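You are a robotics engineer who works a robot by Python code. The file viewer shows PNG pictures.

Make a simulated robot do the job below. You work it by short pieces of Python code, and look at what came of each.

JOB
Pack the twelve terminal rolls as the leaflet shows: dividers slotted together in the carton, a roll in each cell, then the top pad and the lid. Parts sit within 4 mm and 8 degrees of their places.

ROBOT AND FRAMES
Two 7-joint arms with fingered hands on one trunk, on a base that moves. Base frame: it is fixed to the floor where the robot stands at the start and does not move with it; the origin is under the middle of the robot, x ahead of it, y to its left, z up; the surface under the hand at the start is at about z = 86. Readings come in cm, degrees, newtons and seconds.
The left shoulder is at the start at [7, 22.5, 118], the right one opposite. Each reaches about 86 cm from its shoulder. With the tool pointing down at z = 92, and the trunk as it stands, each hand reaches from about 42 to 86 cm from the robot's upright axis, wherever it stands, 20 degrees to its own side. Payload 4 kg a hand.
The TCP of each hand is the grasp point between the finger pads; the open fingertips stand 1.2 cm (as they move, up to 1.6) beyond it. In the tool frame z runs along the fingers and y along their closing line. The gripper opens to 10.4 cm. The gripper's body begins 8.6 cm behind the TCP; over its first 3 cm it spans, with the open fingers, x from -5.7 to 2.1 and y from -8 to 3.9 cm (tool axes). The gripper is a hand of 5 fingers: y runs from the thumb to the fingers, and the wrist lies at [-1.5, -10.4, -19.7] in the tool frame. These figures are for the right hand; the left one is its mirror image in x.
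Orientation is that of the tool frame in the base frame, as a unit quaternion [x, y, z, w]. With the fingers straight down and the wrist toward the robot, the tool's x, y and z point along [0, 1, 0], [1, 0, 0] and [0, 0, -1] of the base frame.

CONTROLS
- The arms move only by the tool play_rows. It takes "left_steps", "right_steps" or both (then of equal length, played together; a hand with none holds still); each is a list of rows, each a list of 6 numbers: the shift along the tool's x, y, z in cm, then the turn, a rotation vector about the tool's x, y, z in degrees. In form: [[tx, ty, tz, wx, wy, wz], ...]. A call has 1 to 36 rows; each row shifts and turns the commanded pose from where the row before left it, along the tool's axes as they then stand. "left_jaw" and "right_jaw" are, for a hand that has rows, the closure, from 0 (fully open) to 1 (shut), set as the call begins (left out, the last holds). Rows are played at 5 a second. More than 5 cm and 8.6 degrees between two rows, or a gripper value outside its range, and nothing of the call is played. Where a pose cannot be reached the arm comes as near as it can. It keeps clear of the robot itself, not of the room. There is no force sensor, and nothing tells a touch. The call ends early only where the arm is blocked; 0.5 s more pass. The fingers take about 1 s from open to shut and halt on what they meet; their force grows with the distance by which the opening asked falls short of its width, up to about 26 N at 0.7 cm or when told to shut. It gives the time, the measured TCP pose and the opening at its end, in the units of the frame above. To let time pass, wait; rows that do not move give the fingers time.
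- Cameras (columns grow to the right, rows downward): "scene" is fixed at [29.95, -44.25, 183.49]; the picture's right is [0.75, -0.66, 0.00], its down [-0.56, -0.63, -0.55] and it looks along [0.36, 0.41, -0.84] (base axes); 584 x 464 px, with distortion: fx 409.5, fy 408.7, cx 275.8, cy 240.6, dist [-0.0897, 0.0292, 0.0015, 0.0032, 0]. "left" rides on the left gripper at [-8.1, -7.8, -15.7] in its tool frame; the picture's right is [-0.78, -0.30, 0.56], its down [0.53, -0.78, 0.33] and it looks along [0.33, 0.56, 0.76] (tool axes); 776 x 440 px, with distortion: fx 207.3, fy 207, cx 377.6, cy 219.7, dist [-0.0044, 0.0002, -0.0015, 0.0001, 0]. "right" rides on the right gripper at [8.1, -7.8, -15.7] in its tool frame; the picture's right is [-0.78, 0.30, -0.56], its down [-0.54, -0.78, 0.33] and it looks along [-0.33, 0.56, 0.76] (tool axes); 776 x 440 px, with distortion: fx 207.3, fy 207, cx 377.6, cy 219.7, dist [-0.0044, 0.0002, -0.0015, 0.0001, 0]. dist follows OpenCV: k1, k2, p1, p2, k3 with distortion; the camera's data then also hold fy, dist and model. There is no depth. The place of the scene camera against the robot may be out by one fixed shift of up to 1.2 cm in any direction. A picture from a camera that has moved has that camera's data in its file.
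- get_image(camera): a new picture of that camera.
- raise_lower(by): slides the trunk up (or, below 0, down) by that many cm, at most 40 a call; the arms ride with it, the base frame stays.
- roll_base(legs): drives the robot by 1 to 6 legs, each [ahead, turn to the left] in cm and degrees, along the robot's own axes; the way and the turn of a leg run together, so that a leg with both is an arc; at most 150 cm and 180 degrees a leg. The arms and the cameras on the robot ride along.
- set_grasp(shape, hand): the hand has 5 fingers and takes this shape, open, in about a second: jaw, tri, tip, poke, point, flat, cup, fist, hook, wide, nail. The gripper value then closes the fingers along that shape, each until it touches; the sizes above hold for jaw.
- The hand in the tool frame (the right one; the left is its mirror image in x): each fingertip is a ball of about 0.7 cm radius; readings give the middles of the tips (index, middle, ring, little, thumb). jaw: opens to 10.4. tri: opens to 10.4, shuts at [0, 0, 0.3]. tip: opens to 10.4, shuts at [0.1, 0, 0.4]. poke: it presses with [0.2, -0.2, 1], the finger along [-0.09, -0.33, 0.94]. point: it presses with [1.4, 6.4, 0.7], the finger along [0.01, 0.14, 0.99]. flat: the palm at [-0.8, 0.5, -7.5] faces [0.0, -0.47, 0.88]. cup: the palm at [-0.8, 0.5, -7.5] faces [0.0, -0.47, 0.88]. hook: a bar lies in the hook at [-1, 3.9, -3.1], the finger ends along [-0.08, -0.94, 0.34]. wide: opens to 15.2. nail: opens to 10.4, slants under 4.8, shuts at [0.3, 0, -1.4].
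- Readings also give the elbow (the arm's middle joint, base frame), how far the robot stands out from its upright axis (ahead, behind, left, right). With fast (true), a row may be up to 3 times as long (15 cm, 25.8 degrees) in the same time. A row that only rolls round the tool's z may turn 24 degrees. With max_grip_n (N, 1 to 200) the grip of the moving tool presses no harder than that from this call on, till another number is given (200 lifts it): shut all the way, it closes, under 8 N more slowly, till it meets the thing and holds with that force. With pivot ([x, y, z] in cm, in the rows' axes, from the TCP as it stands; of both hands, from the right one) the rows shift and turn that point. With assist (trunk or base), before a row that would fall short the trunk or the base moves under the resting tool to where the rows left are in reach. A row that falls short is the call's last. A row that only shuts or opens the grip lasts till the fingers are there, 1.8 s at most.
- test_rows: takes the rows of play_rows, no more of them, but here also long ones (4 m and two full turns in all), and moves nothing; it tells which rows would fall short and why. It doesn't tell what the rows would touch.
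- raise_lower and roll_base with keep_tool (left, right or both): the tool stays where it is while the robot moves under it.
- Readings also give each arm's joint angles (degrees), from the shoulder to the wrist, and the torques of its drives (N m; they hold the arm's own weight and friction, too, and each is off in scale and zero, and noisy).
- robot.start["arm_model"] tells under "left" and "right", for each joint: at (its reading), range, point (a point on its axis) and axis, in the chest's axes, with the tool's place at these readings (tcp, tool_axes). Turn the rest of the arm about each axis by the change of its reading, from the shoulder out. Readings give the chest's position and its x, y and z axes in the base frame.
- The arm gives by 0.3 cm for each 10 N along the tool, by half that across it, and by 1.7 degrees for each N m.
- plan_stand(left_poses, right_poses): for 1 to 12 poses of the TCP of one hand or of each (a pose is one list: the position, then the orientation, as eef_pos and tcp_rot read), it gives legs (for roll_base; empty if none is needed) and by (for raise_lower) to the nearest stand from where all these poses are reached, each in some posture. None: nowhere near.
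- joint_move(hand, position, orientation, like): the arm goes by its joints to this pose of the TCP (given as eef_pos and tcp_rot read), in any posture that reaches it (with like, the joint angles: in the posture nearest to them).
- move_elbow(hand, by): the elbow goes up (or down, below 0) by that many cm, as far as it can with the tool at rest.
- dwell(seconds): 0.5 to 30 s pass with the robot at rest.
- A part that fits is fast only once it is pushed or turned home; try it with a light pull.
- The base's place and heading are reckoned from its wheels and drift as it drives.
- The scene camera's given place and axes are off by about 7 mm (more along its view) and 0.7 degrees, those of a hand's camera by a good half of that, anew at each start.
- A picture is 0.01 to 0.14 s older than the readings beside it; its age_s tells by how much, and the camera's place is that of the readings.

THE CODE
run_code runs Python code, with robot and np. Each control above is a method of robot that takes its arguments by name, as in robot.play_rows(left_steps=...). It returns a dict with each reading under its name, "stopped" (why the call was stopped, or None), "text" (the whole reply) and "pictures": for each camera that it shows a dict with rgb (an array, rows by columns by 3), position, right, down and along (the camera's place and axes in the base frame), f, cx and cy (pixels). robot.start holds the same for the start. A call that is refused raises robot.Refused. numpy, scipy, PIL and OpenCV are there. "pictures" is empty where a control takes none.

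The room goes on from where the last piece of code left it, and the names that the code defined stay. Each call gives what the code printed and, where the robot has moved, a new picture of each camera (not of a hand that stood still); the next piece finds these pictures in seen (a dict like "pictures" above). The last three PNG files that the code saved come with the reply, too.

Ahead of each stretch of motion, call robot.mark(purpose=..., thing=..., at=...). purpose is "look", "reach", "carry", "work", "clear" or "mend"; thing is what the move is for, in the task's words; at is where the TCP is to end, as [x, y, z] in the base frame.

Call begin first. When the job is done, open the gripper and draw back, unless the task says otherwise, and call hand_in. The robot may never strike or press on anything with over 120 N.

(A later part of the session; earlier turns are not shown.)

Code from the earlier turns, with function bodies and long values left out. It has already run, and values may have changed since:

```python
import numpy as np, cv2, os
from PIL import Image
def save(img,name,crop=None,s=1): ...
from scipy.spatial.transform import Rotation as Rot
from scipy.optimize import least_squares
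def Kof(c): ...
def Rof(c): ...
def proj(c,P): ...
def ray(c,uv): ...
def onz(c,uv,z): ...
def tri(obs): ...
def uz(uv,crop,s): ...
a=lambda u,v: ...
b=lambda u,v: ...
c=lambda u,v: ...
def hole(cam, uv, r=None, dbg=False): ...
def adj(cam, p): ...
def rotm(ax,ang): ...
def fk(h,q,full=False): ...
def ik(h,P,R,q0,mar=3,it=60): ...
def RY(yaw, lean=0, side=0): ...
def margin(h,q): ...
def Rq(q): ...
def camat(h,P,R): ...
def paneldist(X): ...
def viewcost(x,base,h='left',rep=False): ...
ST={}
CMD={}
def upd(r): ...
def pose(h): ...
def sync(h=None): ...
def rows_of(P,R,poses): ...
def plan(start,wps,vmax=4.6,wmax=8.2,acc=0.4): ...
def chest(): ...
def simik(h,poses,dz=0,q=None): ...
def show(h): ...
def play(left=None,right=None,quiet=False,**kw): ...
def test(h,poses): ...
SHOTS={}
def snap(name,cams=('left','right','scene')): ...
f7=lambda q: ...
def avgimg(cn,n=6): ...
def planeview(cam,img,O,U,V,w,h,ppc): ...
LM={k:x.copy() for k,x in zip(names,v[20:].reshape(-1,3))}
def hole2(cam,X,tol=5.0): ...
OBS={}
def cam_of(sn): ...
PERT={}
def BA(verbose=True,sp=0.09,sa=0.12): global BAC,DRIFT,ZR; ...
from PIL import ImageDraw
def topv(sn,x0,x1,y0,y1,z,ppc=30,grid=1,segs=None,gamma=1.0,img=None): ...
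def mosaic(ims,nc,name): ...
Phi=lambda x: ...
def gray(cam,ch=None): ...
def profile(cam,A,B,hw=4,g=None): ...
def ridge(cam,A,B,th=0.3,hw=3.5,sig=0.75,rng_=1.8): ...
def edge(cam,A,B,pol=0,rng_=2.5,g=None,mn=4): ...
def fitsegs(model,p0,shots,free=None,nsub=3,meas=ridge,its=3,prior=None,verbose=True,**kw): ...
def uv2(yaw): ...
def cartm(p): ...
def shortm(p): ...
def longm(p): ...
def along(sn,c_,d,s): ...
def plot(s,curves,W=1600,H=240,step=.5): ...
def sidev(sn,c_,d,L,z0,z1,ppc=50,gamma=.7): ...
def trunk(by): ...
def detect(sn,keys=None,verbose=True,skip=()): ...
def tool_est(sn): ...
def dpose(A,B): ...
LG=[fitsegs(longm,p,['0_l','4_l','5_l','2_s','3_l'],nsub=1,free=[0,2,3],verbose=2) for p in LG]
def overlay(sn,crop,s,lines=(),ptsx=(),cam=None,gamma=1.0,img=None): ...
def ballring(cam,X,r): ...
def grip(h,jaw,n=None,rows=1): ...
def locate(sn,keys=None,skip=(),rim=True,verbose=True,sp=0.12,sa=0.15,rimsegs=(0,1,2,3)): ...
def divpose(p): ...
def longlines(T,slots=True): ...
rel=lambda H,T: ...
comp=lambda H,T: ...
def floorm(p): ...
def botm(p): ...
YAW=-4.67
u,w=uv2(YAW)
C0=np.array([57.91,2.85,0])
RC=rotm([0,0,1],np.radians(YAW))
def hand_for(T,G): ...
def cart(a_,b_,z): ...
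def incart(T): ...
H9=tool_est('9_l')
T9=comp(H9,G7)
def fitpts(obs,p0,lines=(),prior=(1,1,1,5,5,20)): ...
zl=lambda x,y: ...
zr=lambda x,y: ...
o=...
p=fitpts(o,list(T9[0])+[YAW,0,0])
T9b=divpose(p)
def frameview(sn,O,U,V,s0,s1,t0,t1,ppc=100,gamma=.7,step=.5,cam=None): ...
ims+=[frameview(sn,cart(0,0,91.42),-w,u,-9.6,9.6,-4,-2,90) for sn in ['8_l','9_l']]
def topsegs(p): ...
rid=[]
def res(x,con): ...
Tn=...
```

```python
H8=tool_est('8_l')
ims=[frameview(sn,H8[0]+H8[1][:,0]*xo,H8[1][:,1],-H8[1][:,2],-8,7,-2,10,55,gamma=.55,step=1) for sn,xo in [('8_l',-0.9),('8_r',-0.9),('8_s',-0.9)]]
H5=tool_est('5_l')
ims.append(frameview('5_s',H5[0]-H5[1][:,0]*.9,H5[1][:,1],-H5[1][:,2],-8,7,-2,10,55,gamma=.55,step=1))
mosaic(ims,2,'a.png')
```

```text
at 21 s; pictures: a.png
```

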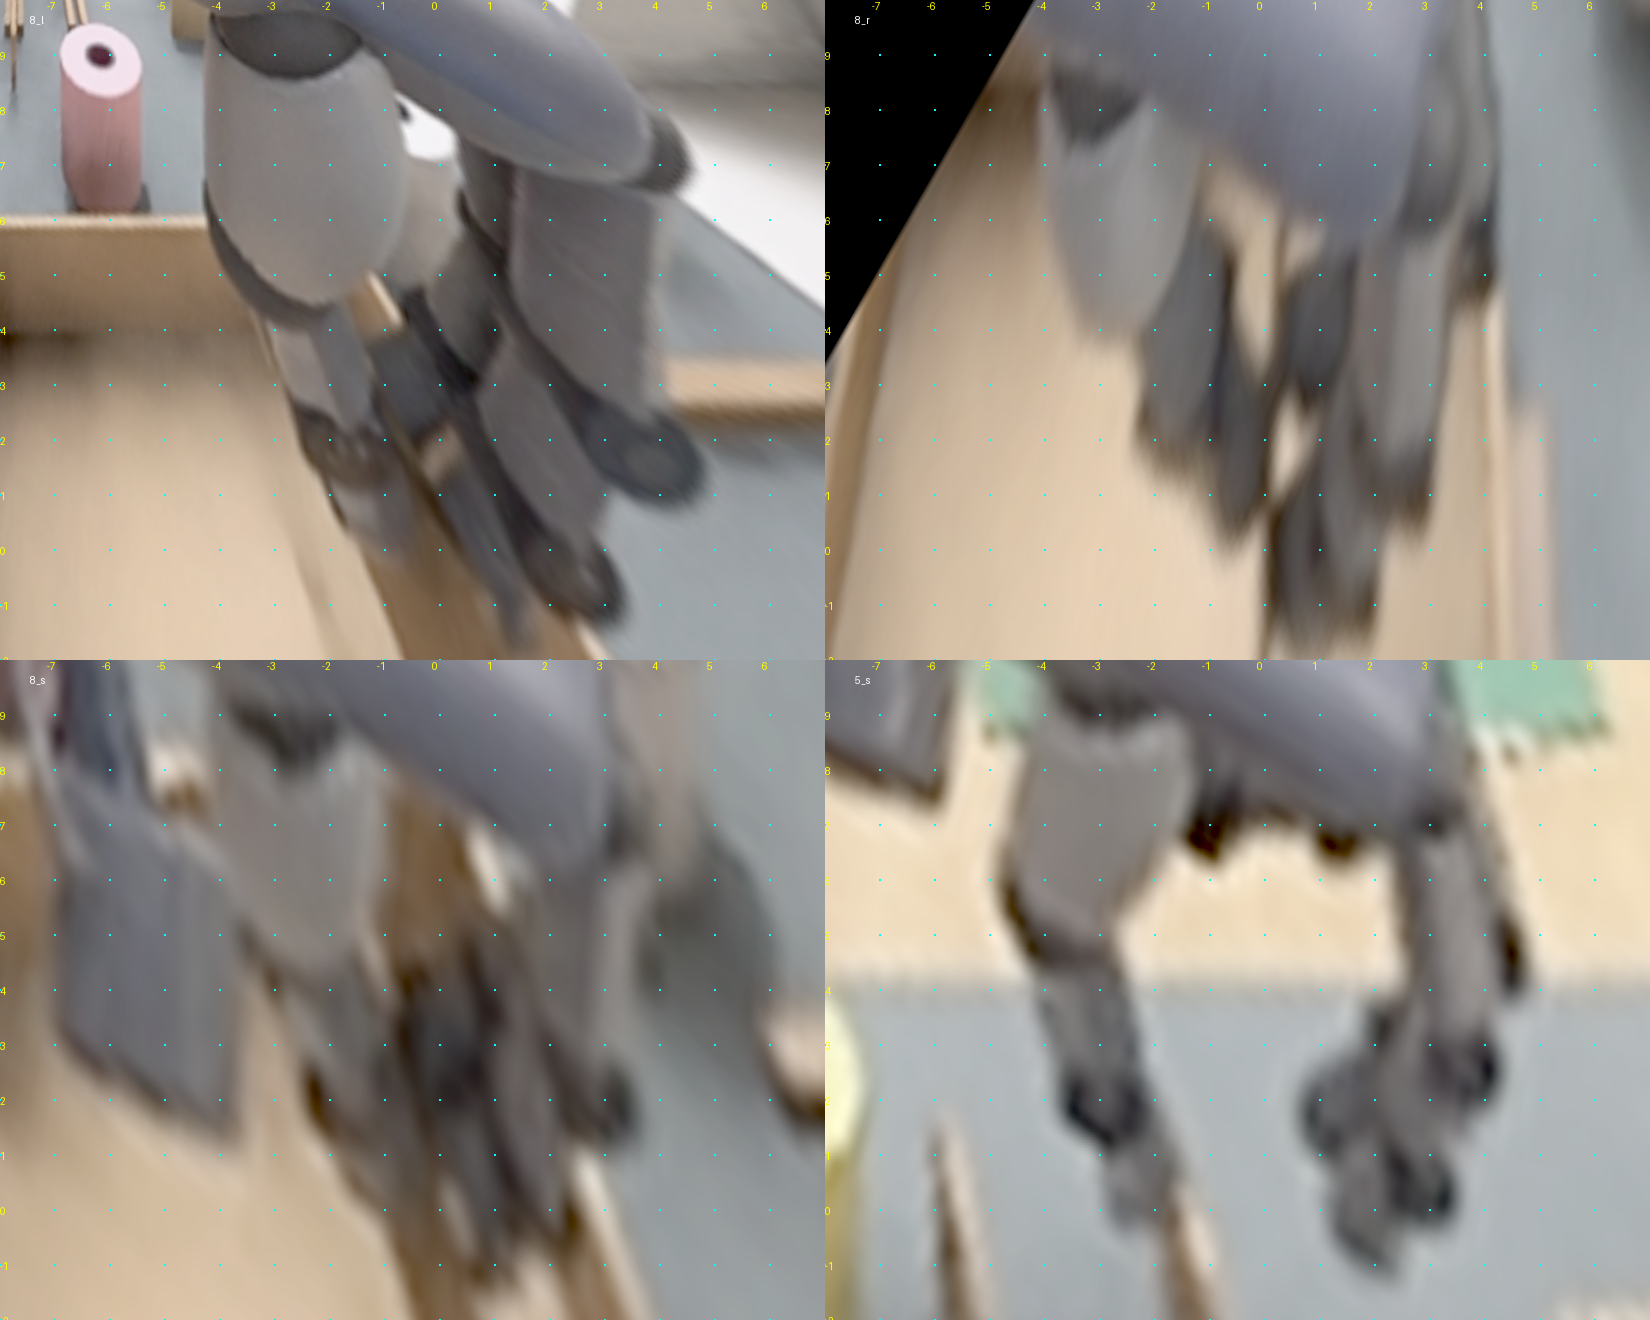

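```python
G9=rel(H9,Tn)
def T_by_corner(X,loc,tilt,yaw=0,lean=0):
    R=RC@rotm([0,0,1],np.radians(yaw))@rotm([0,1,0],np.radians(lean))@rotm([1,0,0],np.radians(tilt)); return X-R@np.array(loc),R
Ta=T_by_corner(cart(2.27,8.76,91.66),[0,8.8,-3.7],2.5,0,0.8)
A=hand_for(Ta,G9); print(dpose(A,CMD['left']))
robot.mark(purpose='mend',thing='long divider',at=[float(x) for x in A[0]])
play(left=plan(CMD['left'],[(*A,0,0.9)])); print(ST['left_fingertips'])
snap('10'); locate('10_l'); locate('10_r'); H=tool_est('10_l'); T=comp(H,G9); print(incart(T),dpose(H,CMD['left']))
def views(n,T,lines=longlines):
    mosaic([overlay(n+'_l',(360,130,540,300),4.5,lines(T),gamma=.7),overlay(n+'_r',(30,200,190,350),5,lines(T),gamma=.7),overlay(n+'_l',(360,130,540,300),4.5,gamma=.7),overlay(n+'_r',(30,200,190,350),5,gamma=.7)],2,'a.png')
views('10',T)
Image.fromarray(frameview('10_l',T[0]-T[1][:,0]*.15,-T[1][:,1],T[1][:,2],-4,10,-5,1,110,gamma=.8)).save('b.png')
```

```text
[ 0.04 -0.26  1.48 -7.17 -1.44 -0.72]
left t 22.7 P [60.34  4.52 92.38] dP [ 0.01  0.11 -0.27] dR [0.01 0.15 0.2 ] w 0.0 q [53.8, 33.9, -91.7, 111.2, 14.7, -68.8, 88.6] cz 134.25
[[-0.86, 0.66, 0.39], [0.82, 0.7, 0.33], [2.48, -0.5, -6.47], [3.68, -0.63, -6.97], [-0.14, -0.7, 0.3]]
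10_l pert [ 0.04 -0.17 -0.15 -0.08 -0.09 -0.02] holes 4 rim 20 res [-0.03  0.04 -0.1   0.05  0.05  0.05  0.03 -0.09] rim med 0.05
10_r pert [ 0.03  0.22  0.    0.1   0.04 -0.02] holes 9 rim 15 res [-0.13 -0.03 -0.03  0.03 -0.01  0.01 -0.02  0.02 -0.06  0.02  0.01  0.02  0.06  0.13  0.04  0.13  0.04  0.05] rim med 0.09
[ 2.35 -0.16 94.97  2.64  0.87  0.16] [0.03 0.04 0.   0.15 0.06 0.18]
at 23 s; pictures: scene, left, a.png, b.png
```

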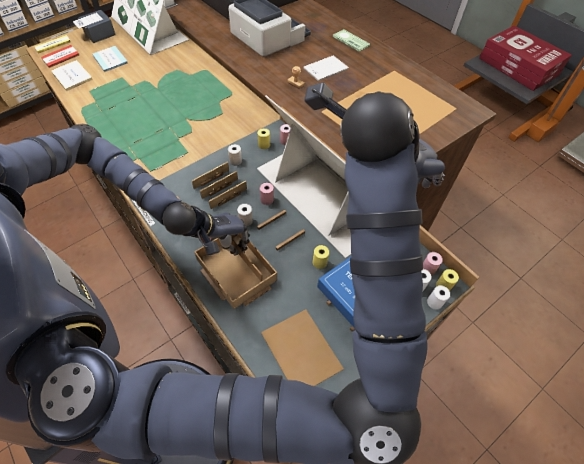

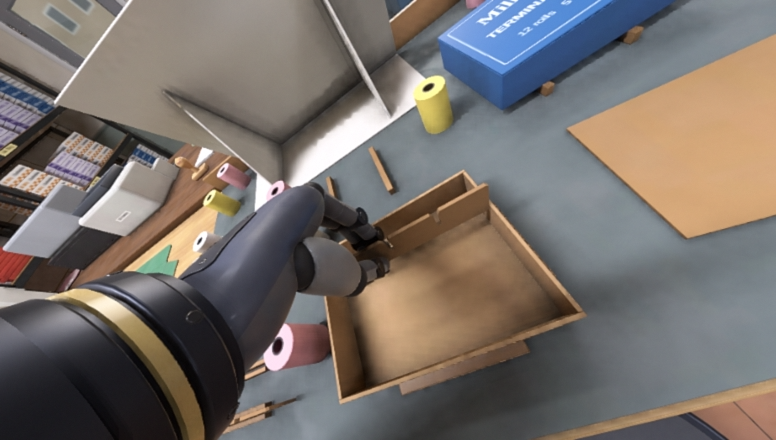

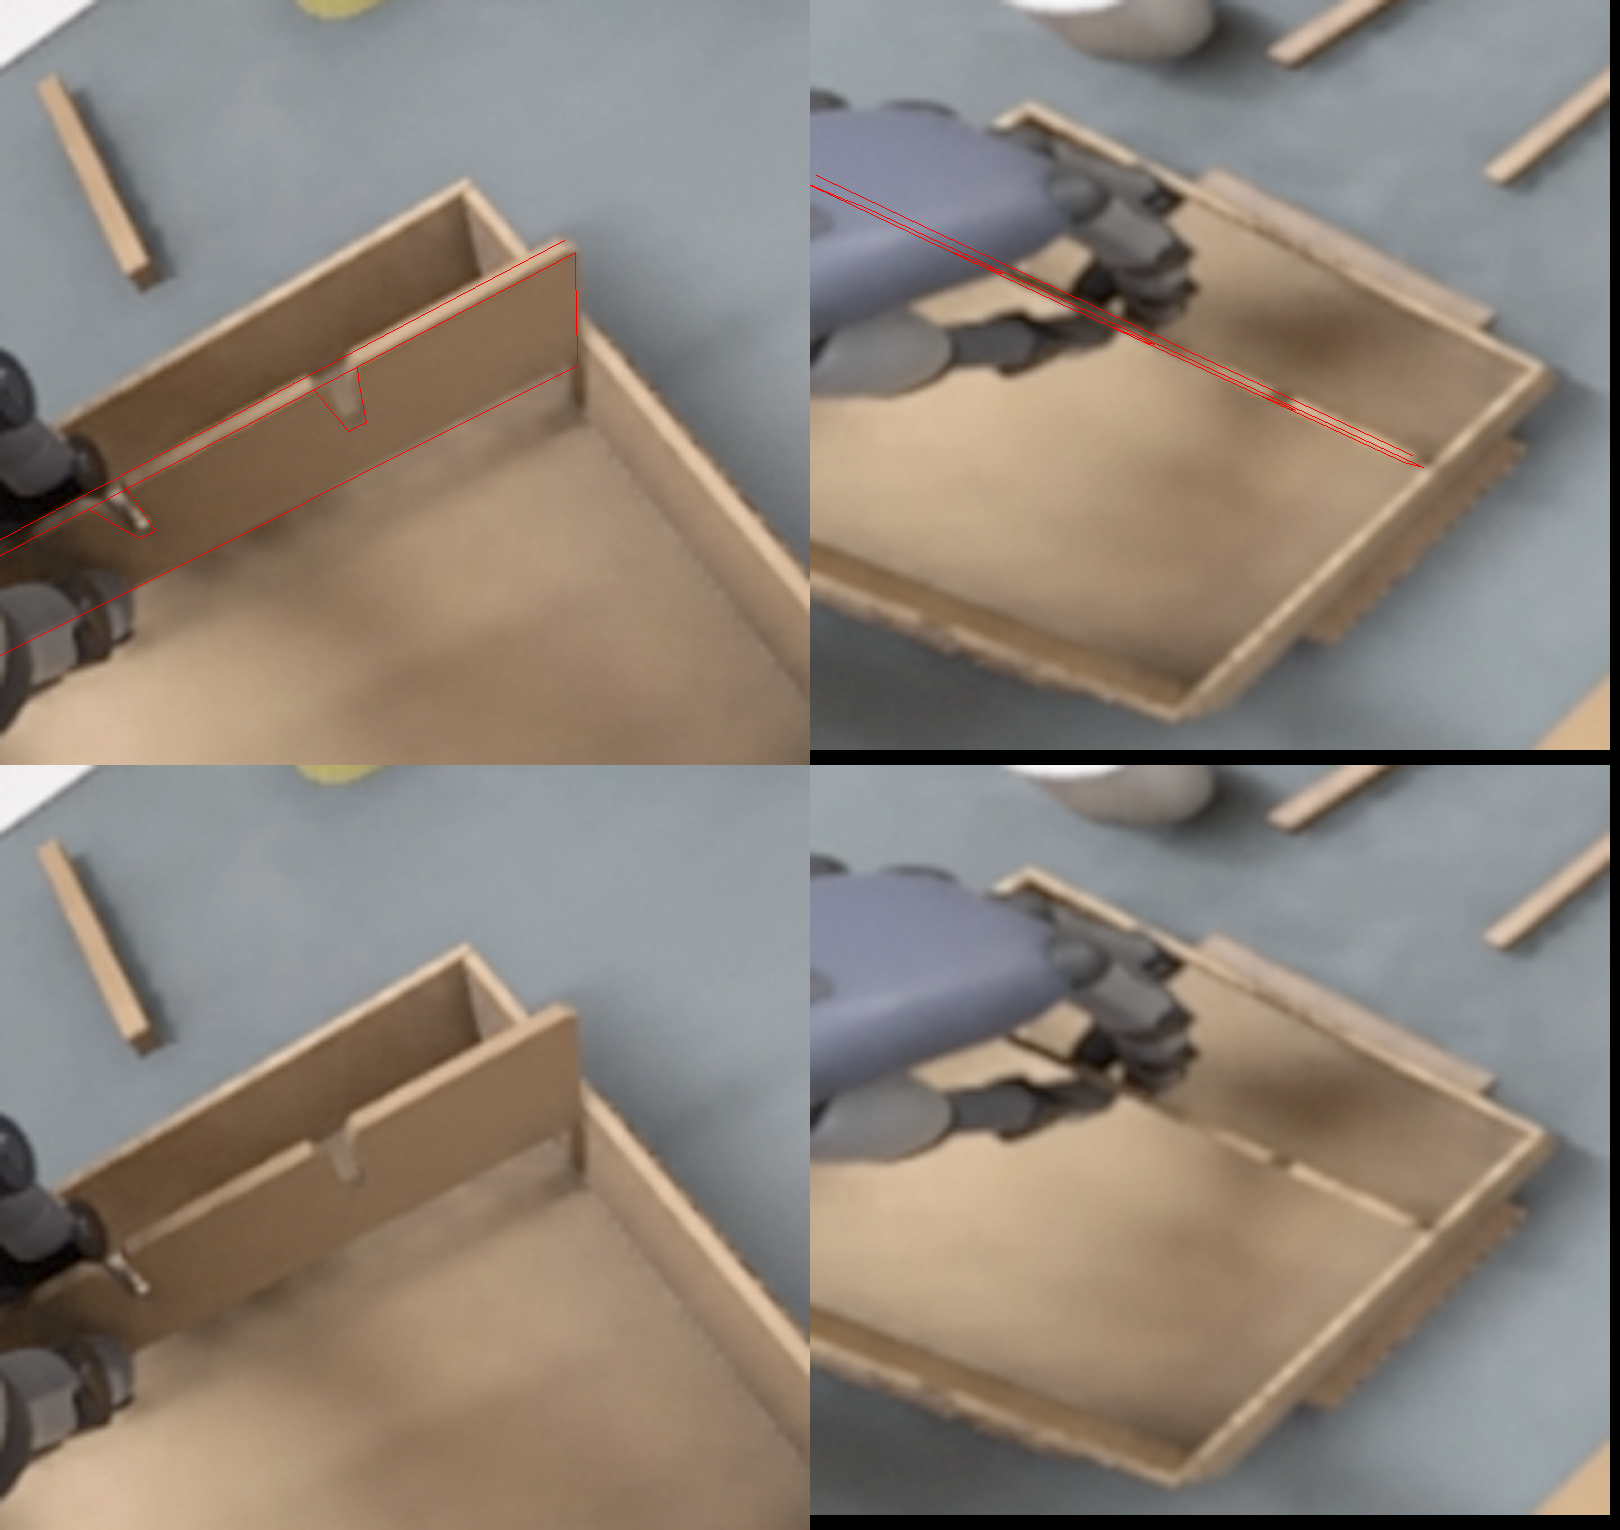

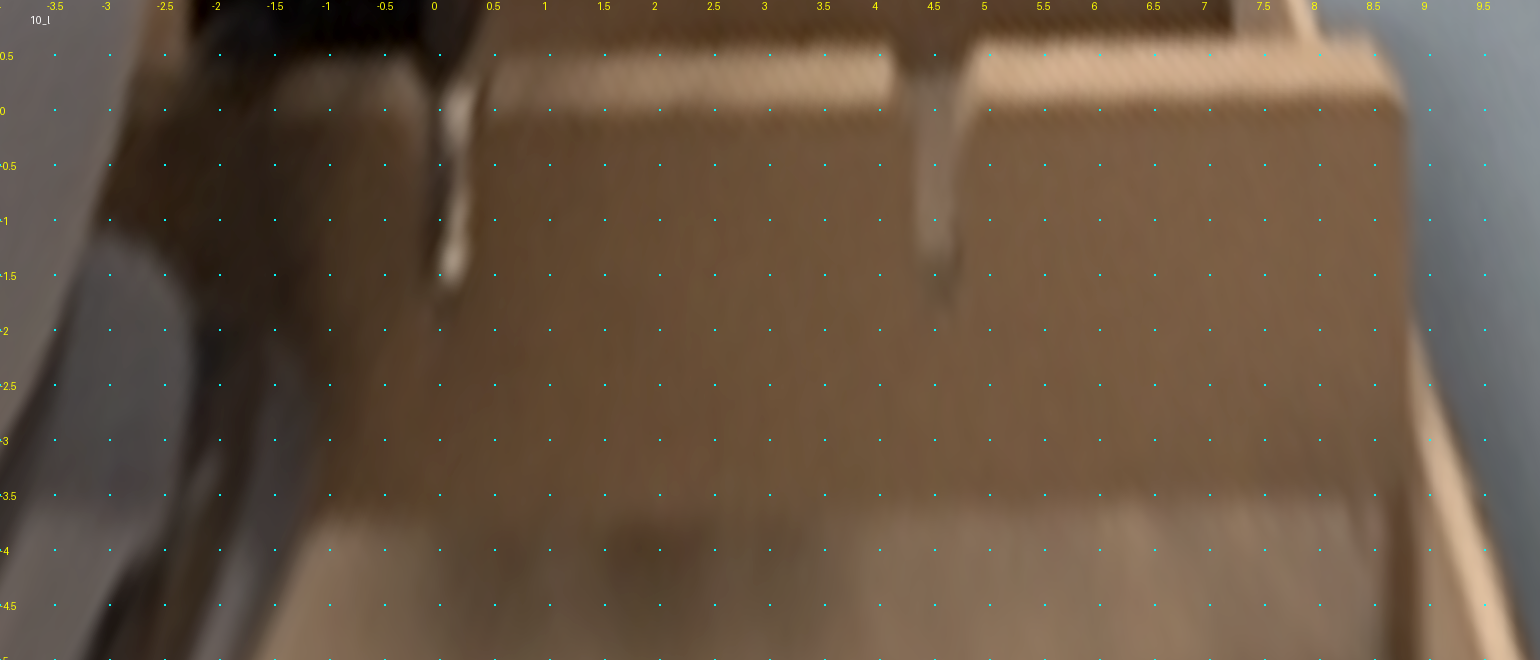

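```python
def fitdiv(n,T0,half=8.8,spans=((-8.3,-5.2),(-3.9,-1.2)),cams='lrs',bot=None,end=True,verbose=True,rng_=1.8,endsign=-1,face=-.15,prior=(.3,.3,.3,3,3,3),h='l'):
    """refine a divider's pose (top centre, axes: x normal, y along, z up) from ridges and edges"""
    def Tof(x): return T0[0]+T0[1]@x[:3],T0[1]@Rot.from_rotvec(np.radians(x[3:])).as_matrix()
    x=np.zeros(6)
    for it in range(3):
        c_,R=Tof(x); ms=[]
        for cn in cams:
            cam=cam_of(n+'_'+cn)
            for a_,b_ in spans:
                for k in range(2):
                    A=np.array([0,a_+(b_-a_)*k/2,0]);B=np.array([0,a_+(b_-a_)*(k+1)/2,0]); m=ridge(cam,c_+R@A,c_+R@B,rng_=rng_)
                    if m is not None: ms.append((cam,(A+B)/2,m[1],m[2],.2,cn+'r'))
        cam=cam_of(n+'_'+h)
        for a_,b_ in bot or []:
            A=np.array([face,a_,-3.7]);B=np.array([face,b_,-3.7]); m=edge(cam,c_+R@A,c_+R@B,rng_=rng_+.5,mn=2.5)
            if m is not None: ms.append((cam,(A+B)/2,m[1],m[2],.3,'bot'))
        for a_,b_ in ([(-.4,-1.2),(-1.2,-2.0)] if end is True else end or []):
            A=np.array([face,endsign*half,a_]);B=np.array([face,endsign*half,b_]); m=edge(cam,c_+R@A,c_+R@B,rng_=rng_)
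            if m is not None: ms.append((cam,(A+B)/2,m[1],m[2],.25,'end'))
        def res(x):
            c_,R=Tof(x); return np.r_[x/prior,[(proj(cam,c_+R@X)[0]-uv)@nn/sg for cam,X,uv,nn,sg,_ in ms]]
        s=least_squares(res,x,loss='cauchy',f_scale=1.5); x=s.x
    if verbose:
        print(' dx',x,'sd',np.sqrt(np.diag(np.linalg.pinv(s.jac.T@s.jac)))); print(' ',[(m[5],float(round(e*m[4],2))) for m,e in zip(ms,res(x)[6:])])
    return Tof(x)
T=fitdiv('10',T,bot=[(-8,-6),(-6,-4),(-4,-2),(-2,0)]); print(incart(T)); G=rel(H,T)
print('corners',[(T[0]+T[1]@[0,y,z]-C0)@RC for y,z in[(-8.8,0),(-8.8,-3.7),(8.8,-3.7)]])
CMD['left']=H
A=hand_for(T_by_corner(cart(2.25,8.66,91.55),[0,8.8,-3.7],1.5),G); B=hand_for(T_by_corner(cart(2.25,8.68,90.75),[0,8.8,-3.7],0.3),G)
play(left=plan(CMD['left'],[(*A,0,0.25),(*B,0,0.3)]))
snap('11'); locate('11_l'); locate('11_r'); H=tool_est('11_l'); T=comp(H,G); print(incart(T),dpose(H,CMD['left']))
views('11',T)
T=fitdiv('11',T,bot=[(-8,-6),(-6,-4),(-4,-2),(-2,0)]); print(incart(T))
```

```text
dx [ 0.03 -0.   -0.07 -0.84  0.46  0.28] sd [0.05 0.3  0.08 0.82 0.3  0.45]
  [('lr', 0.0), ('lr', -0.04), ('lr', 0.02), ('lr', 0.02), ('rr', -0.01), ('rr', -0.0), ('rr', 0.01), ('sr', 0.05), ('sr', 0.1), ('sr', -0.04), ('sr', -0.64), ('bot', -0.03), ('bot', 0.02), ('bot', 0.02)]
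[ 2.38 -0.15 94.9   1.8   1.33  0.46]
corners [array([ 2.45, -8.95, 94.62]), array([ 2.36, -8.83, 90.92]), array([ 2.23,  8.76, 91.48])]
left t 24.2 P [60.24  4.44 91.86] dP [-0.05  0.03 -0.25] dR [-0.31 -0.36  0.06] w 0.0 q [52.0, 34.8, -91.7, 111.1, 11.1, -66.0, 90.1] cz 134.25
11_l pert [-0.13 -0.08 -0.1   0.02 -0.11  0.06] holes 5 rim 20 res [ 0.28 -0.08  0.68 -0.08 -0.05  0.06  0.02 -0.06 -0.06  0.16] rim med 0.04
11_r pert [-0.03  0.16 -0.02  0.06  0.08 -0.02] holes 8 rim 17 res [ 0.01  0.15  0.02  0.11  0.12  0.14 -0.14  0.06 -0.18  0.01  0.11  0.1   0.14  0.14  0.14  0.15] rim med 0.25
[ 2.25 -0.1  94.36  0.05 -0.46 -0.1 ] [ 0.02  0.03 -0.05 -0.29 -0.44 -0.11]
 dx [-0.02  0.01  0.05 -0.41 -0.12  0.26] sd [0.04 0.03 0.08 0.77 0.3  0.42]
  [('lr', 0.0), ('lr', -0.05), ('lr', -0.01), ('lr', -0.01), ('rr', -0.01), ('rr', -0.05), ('rr', -0.04), ('sr', 0.1), ('sr', 0.15), ('sr', 0.1), ('sr', 0.1), ('bot', -0.01), ('bot', 0.02), ('bot', -0.01), ('end', -0.0)]
[ 2.23 -0.08 94.41 -0.36 -0.58  0.15]
at 24 s; pictures: scene, left, a.png
```

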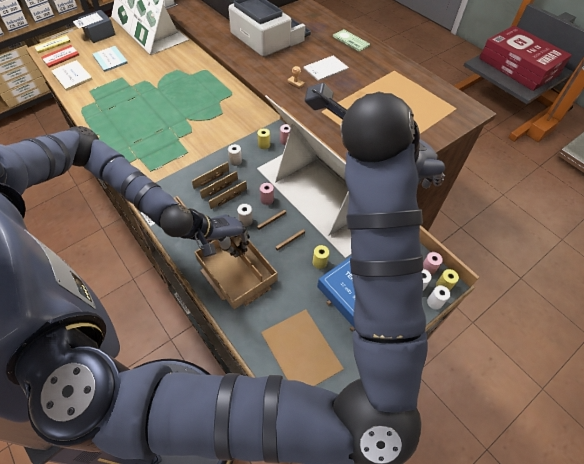

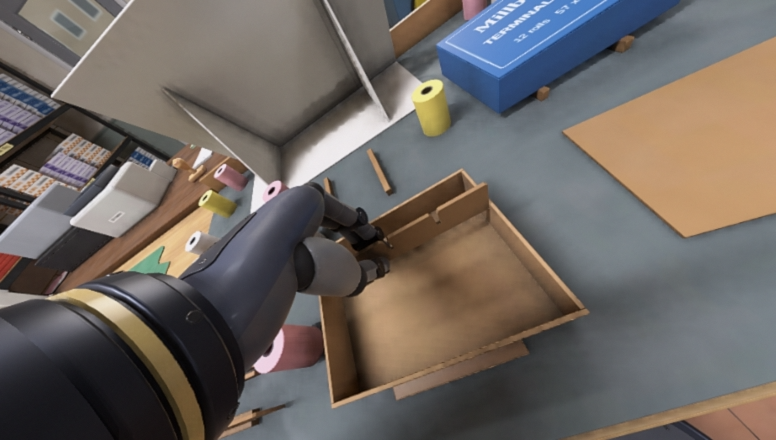

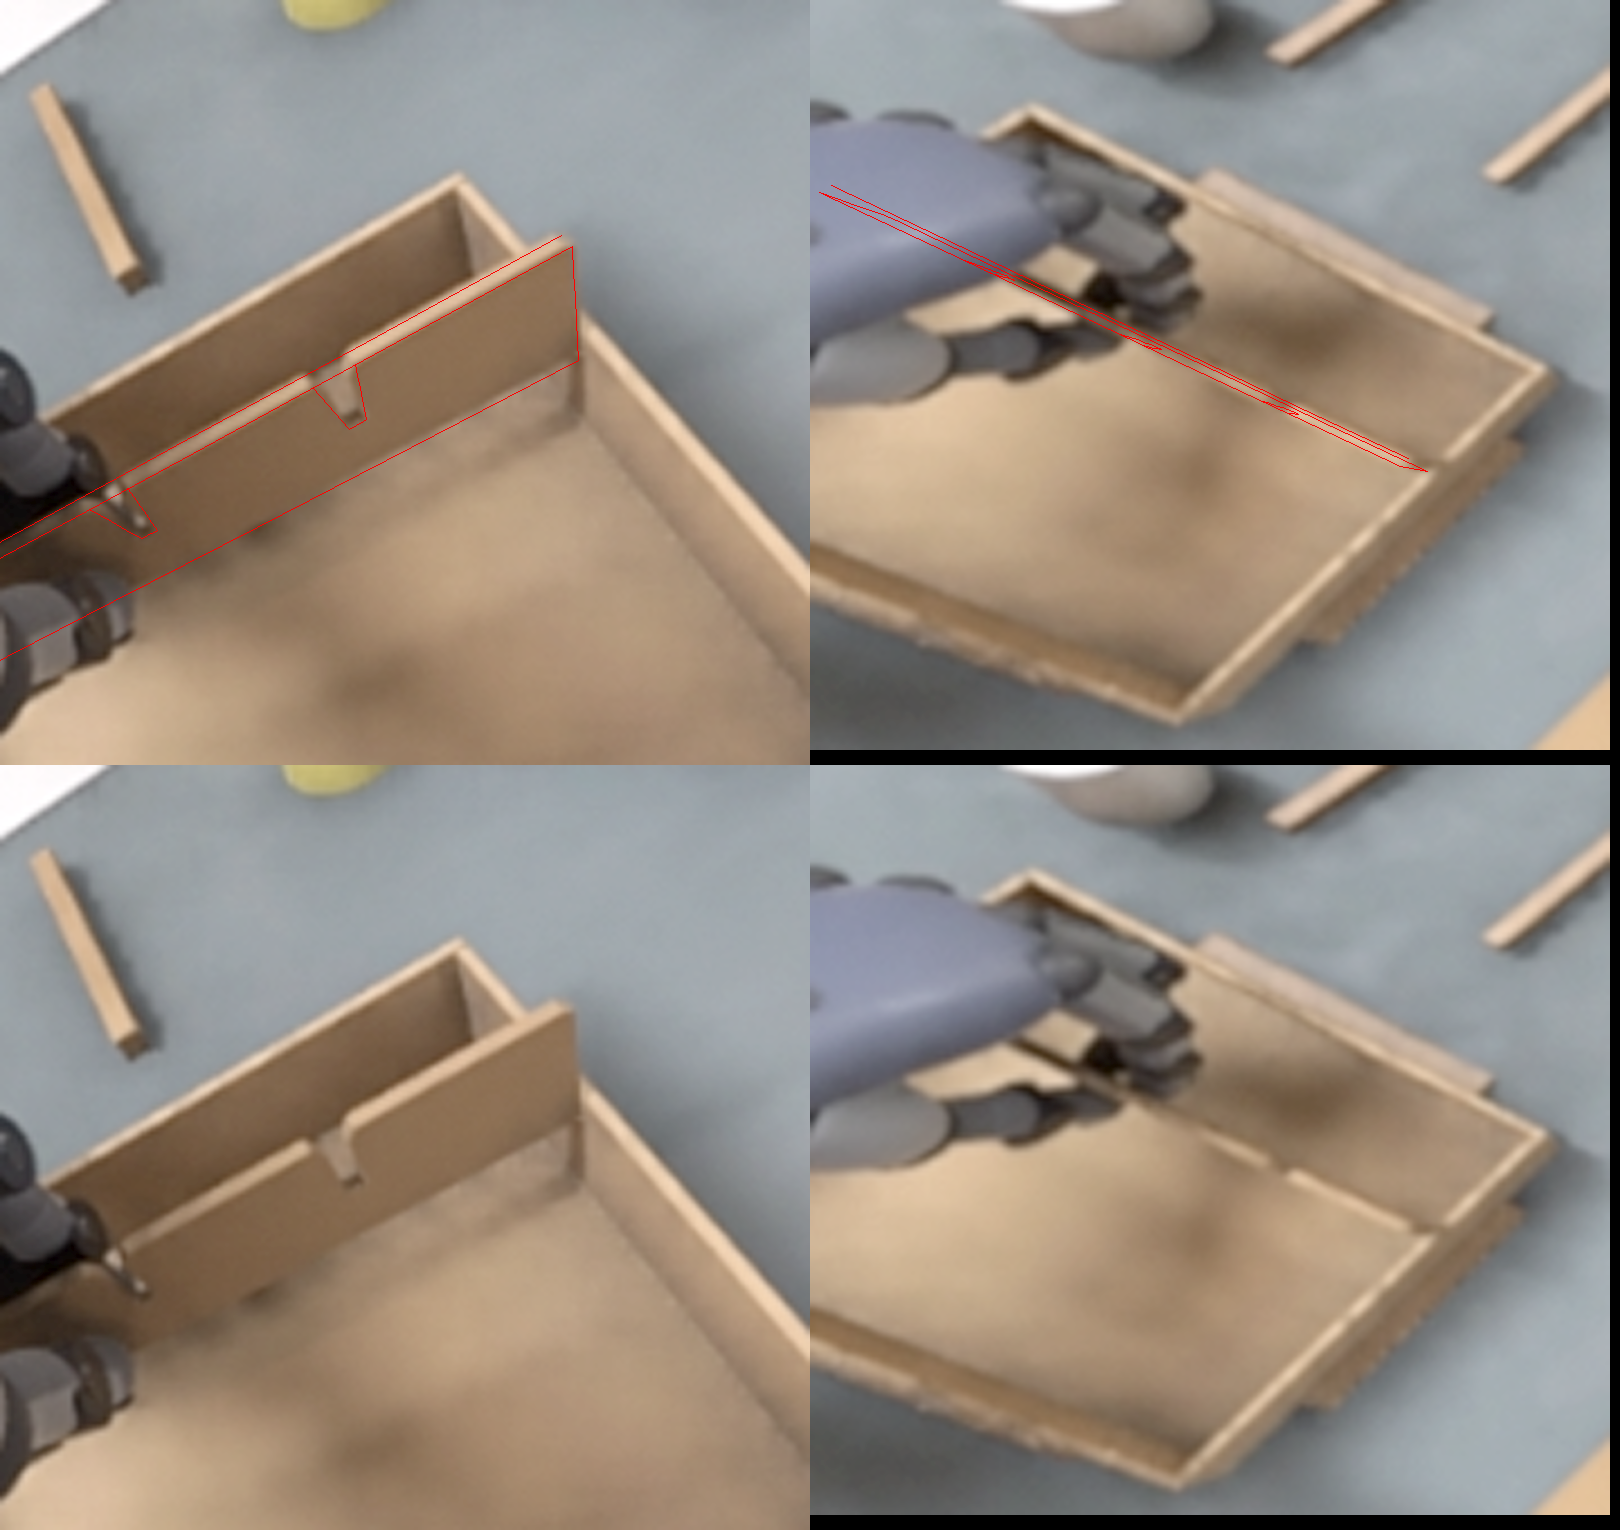

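```python
CART=np.array([57.91,2.85,91.42,-4.67,13.64,18.17])
def setcart(p):
    global CART,C0,RC,u,w,YAW
    CART=np.array(p); C0=np.array([p[0],p[1],0]); YAW=p[3]; u,w=uv2(YAW); RC=rotm([0,0,1],np.radians(YAW))
def look(n,cams='lrs',skip=(),verbose=True,sp=0.13,sa=0.15,rim=True,cprior=(.1,.1,.3)):
    sns=[n+'_'+c_ for c_ in cams if n+'_'+c_ in SHOTS]; hs=[s for s in sns if s[-1]!='s']; c0=CART.copy()
    for s in hs: PERT.setdefault(s,np.zeros(6))
    x=np.concatenate([np.zeros(3)]+[PERT[s] for s in hs])
    def setx(x):
        p=c0.copy(); p[[0,1,3]]+=x[:3]
        for i,s in enumerate(hs): PERT[s]=x[3+6*i:9+6*i].copy()
        return p
    for it in range(2):
        p=setx(x); ob={};ms={}
        for s in sns:
            for k in [k for k in OBS if k[0]==s]: del OBS[k]
            detect(s,verbose=False,skip=skip); cam=cam_of(s)
            ob[s]=[(LM[k],o_[0]) for (s_,k),o_ in OBS.items() if s_==s]; ms[s]=[]
            for i,(A,B) in enumerate(cartm(p) if rim else []):
                for k in range(5):
                    m=ridge(cam,A+(B-A)*k/5,A+(B-A)*(k+1)/5,rng_=(3 if s[-1]!='s' else 1.5) if it==0 else 1.2)
                    if m is not None: ms[s].append((i,(k+.5)/5,m[1],m[2]))
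        def res(x,split=False):
            p=setx(x); sg=cartm(p); r=[x[:3]/cprior,(x[3:].reshape(-1,6)/[sp,sp,sp,sa,sa,sa]).ravel()]; d={}
            for s in sns:
                c_=cam_of(s)
                r1=((proj(c_,[o_[0] for o_ in ob[s]])-[o_[1] for o_ in ob[s]]).ravel()) if ob[s] else np.zeros(0)
                r2=((proj(c_,[sg[m[0]][0]*(1-m[1])+sg[m[0]][1]*m[1] for m in ms[s]])-[m[2] for m in ms[s]])*[m[3] for m in ms[s]]).sum(1) if ms[s] else np.zeros(0)
                r+=[r1/0.1,r2/0.2]; d[s]=(len(r1)//2,float(np.round(abs(r1).max(),2)) if len(r1) else 0,len(r2),float(np.round(np.median(abs(r2)),2)) if len(r2) else 0)
            return d if split else np.concatenate(r)
        x=least_squares(res,x,loss='cauchy',f_scale=2).x
    d=res(x,True); setcart(setx(x))
    if verbose: print(' look',n,'carton',CART[[0,1,3]],d)
for n in ['8','9','10','11']: look(n)
H=tool_est('11_l'); T=fitdiv('11',comp(H,G),bot=[(-8,-6),(-6,-4),(-4,-2),(-2,0)]); print(incart(T))
```

```text
look 8 carton [57.9   2.83 -4.67] {'8_l': (3, 0.13, 19, 0.09), '8_r': (9, 0.14, 10, 0.1), '8_s': (7, 0.05, 18, 0.08)}
 look 9 carton [57.92  2.89 -4.64] {'9_l': (2, 0.02, 17, 0.05), '9_r': (9, 0.11, 12, 0.1), '9_s': (8, 0.05, 17, 0.1)}
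 look 10 carton [57.89  2.87 -4.65] {'10_l': (4, 0.11, 18, 0.05), '10_r': (9, 0.1, 12, 0.08), '10_s': (8, 0.05, 16, 0.08)}
 look 11 carton [57.86  2.76 -4.62] {'11_l': (5, 0.18, 17, 0.05), '11_r': (8, 0.11, 13, 0.11), '11_s': (8, 0.05, 16, 0.1)}
 dx [-0.    0.01  0.03 -0.42 -0.04  0.22] sd [0.04 0.03 0.08 0.76 0.3  0.41]
  [('lr', 0.02), ('lr', -0.03), ('lr', 0.01), ('lr', 0.01), ('rr', 0.01), ('rr', -0.0), ('rr', 0.03), ('sr', -0.04), ('sr', 0.05), ('sr', -0.05), ('sr', -0.06), ('bot', -0.02), ('bot', 0.02), ('bot', 0.01), ('end', -0.0)]
[ 2.25 -0.09 94.38 -0.31 -0.49  0.12]
at 24 s; pictures: none, as the robot has not moved
```

```python
G=rel(H,T); CMD['left']=H
A=hand_for((cart(2.25,-0.03,93.6),RC),G); B=hand_for((cart(2.25,-0.02,91.2),RC),G)
robot.mark(purpose='carry',thing='long divider',at=[float(x) for x in B[0]])
play(left=plan(CMD['left'],[(*A,0.3,0.45),(*B,0,0.6)])); print(ST['left_fingertips'],ST['left_joint torques'])
snap('12'); look('12'); H=tool_est('12_l'); T=comp(H,G); print(incart(T),dpose(H,CMD['left']))
views('12',T)
T=fitdiv('12',T,bot=[(-8,-6),(-6,-4),(-4,-2),(-2,0)],end=False); print(incart(T))
```

```text
left t 25.9 P [60.17  4.45 88.73] dP [-0.09  0.   -0.15] dR [-0.18 -0.17  0.14] w 0.0 q [50.1, 33.5, -93.5, 106.6, 8.4, -62.7, 91.5] cz 134.22
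[[-0.86, 0.66, 0.39], [0.82, 0.7, 0.33], [2.48, -0.5, -6.47], [3.68, -0.63, -6.97], [-0.14, -0.7, 0.3]] [10.44, 1.83, 5.63, 4.02, -0.71, 0.32, -0.05]
 look 12 carton [57.86  2.8  -4.59] {'12_l': (4, 0.15, 16, 0.04), '12_r': (9, 0.18, 13, 0.1), '12_s': (8, 0.05, 15, 0.09)}
[ 2.24 -0.08 91.25 -0.03 -0.08  0.01] [-0.01 -0.02  0.05 -0.04 -0.08  0.04]
 dx [ 0.01 -0.   -0.02 -0.35 -0.12 -0.3 ] sd [0.03 0.3  0.06 0.65 0.31 0.34]
  [('lr', 0.02), ('lr', 0.01), ('lr', 0.06), ('lr', -0.04), ('rr', 0.05), ('rr', 0.0), ('rr', 0.01), ('rr', 0.01), ('sr', -0.1), ('sr', -0.05), ('sr', -0.05), ('sr', -0.1), ('bot', -0.1), ('bot', -0.01), ('bot', 0.11)]
[ 2.25 -0.08 91.23 -0.37 -0.2  -0.29]
at 26 s; pictures: scene, left, a.png
```

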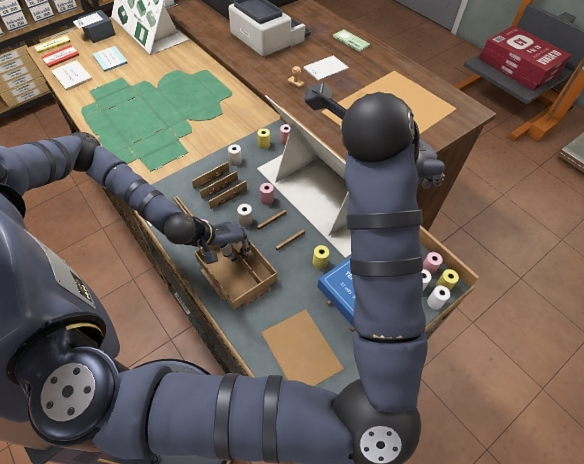

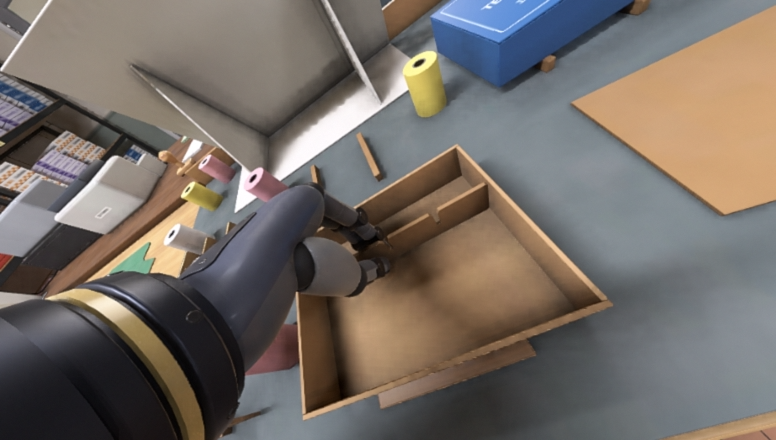

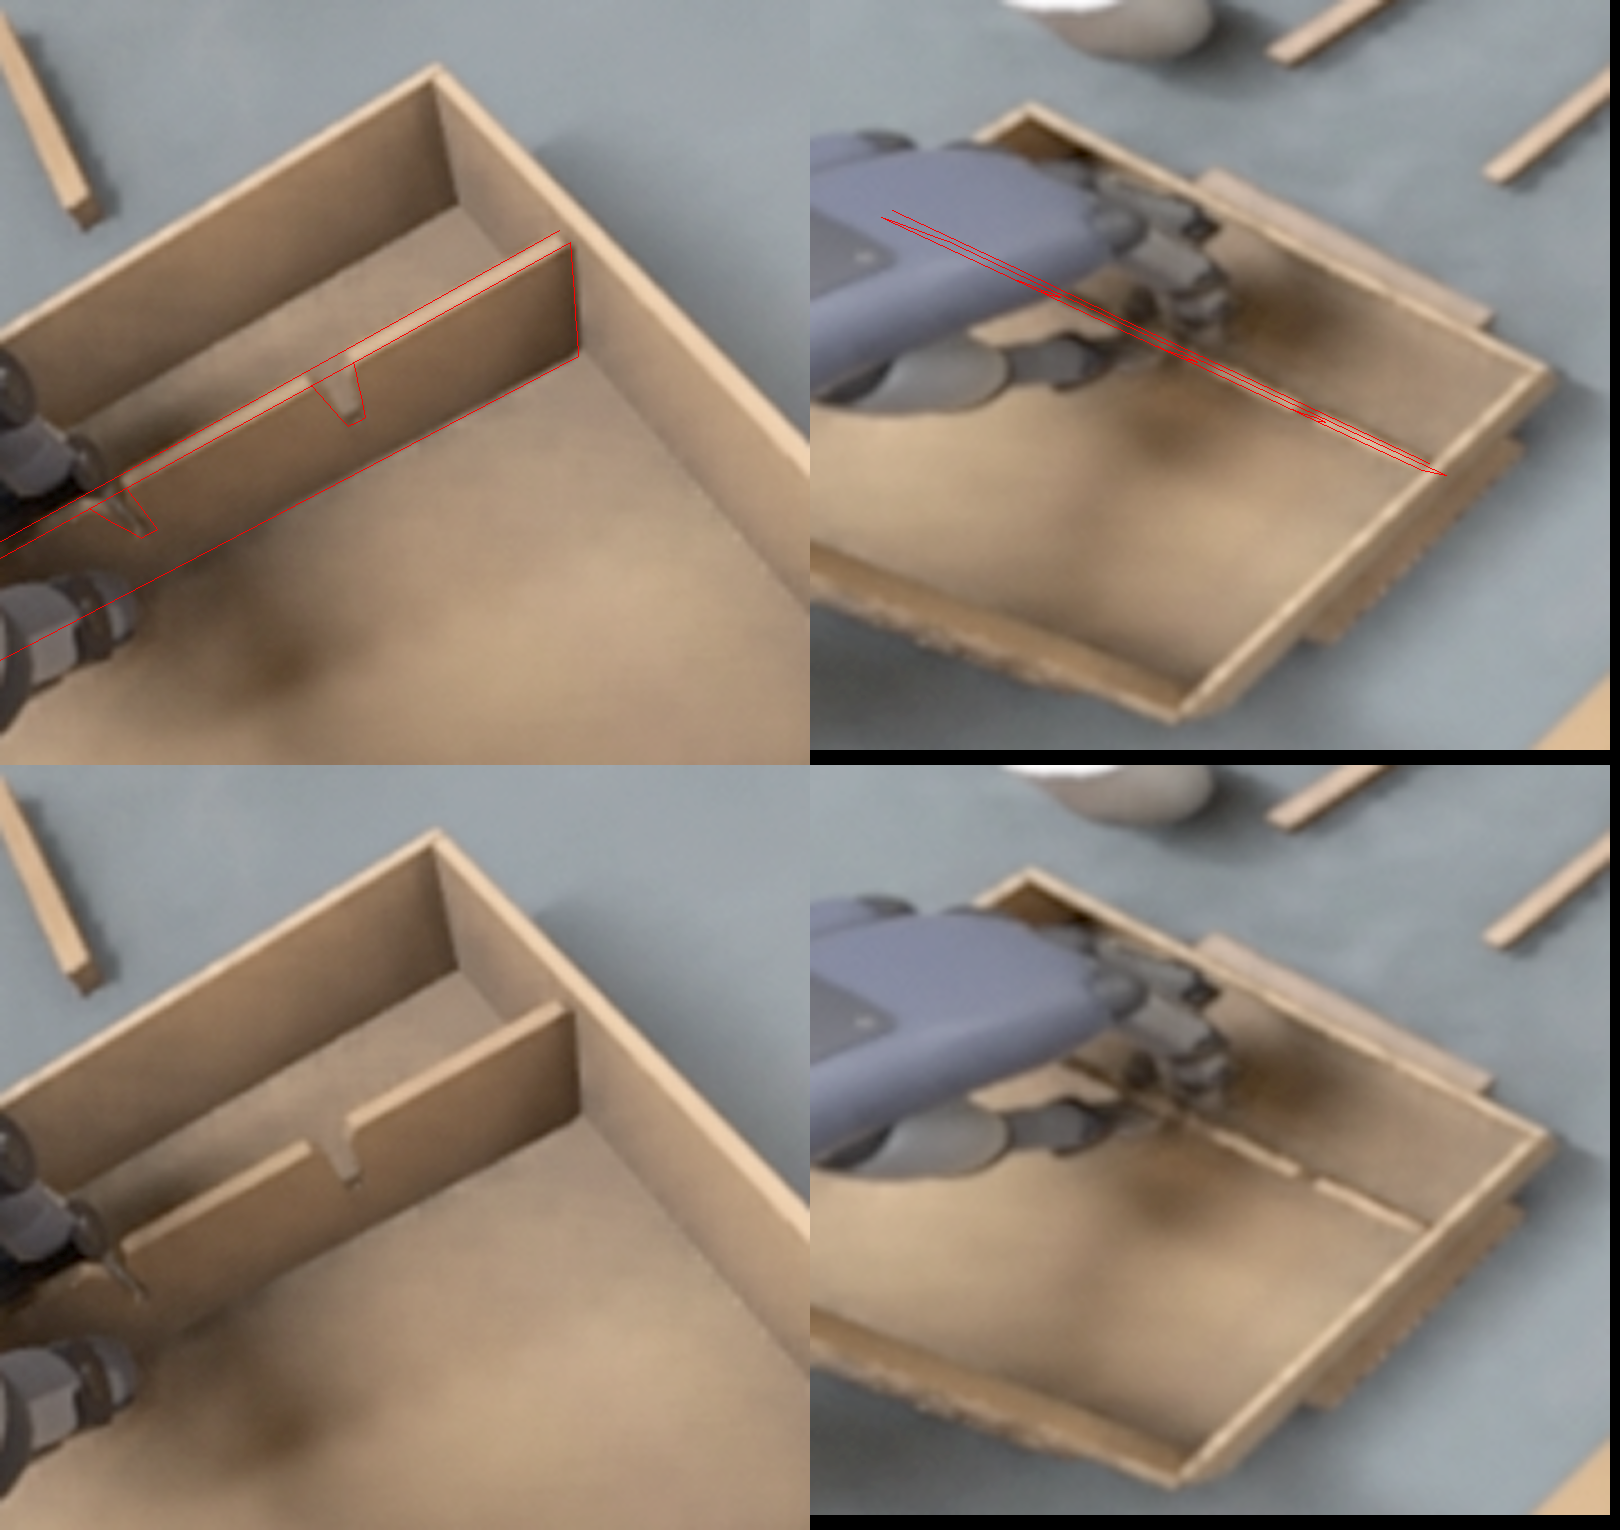

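```python
robot.mark(purpose='clear',thing='long divider',at=[float(x) for x in CMD['left'][0]+[0,0,7]])
grip('left',0.90)
T12=T
snap('13'); look('13'); views('13',T12)
T=fitdiv('13',T12,bot=[(-8,-6),(-6,-4),(-4,-2),(-2,0)],end=False); print(incart(T))
```

```text
left t 27.2 P [60.21  4.47 88.74] dP [-0.05  0.02 -0.14] dR [-0.18 -0.17  0.14] w 1.08 q [50.2, 33.5, -93.5, 106.6, 8.5, -62.7, 91.6] cz 134.22
  tips [-0.94, 1.21, 0.44] [0.88, 1.17, 0.39] [-0.11, -1.27, 0.3]
 look 13 carton [57.86  2.8  -4.61] {'13_l': (4, 0.09, 16, 0.05), '13_r': (9, 0.11, 12, 0.1), '13_s': (8, 0.05, 14, 0.09)}
 dx [ 0.08 -0.   -0.    0.24  0.41 -0.14] sd [0.03 0.3  0.06 0.65 0.3  0.35]
  [('lr', 0.02), ('lr', 0.01), ('lr', -0.01), ('lr', -0.02), ('rr', 0.07), ('rr', -0.04), ('rr', 0.0), ('rr', -0.0), ('sr', -0.09), ('sr', 0.0), ('sr', -0.05), ('sr', 0.05), ('bot', -0.07), ('bot', 0.02), ('bot', 0.06)]
[ 2.33 -0.07 91.23 -0.13  0.21 -0.42]
at 27 s; pictures: scene, left, a.png
```

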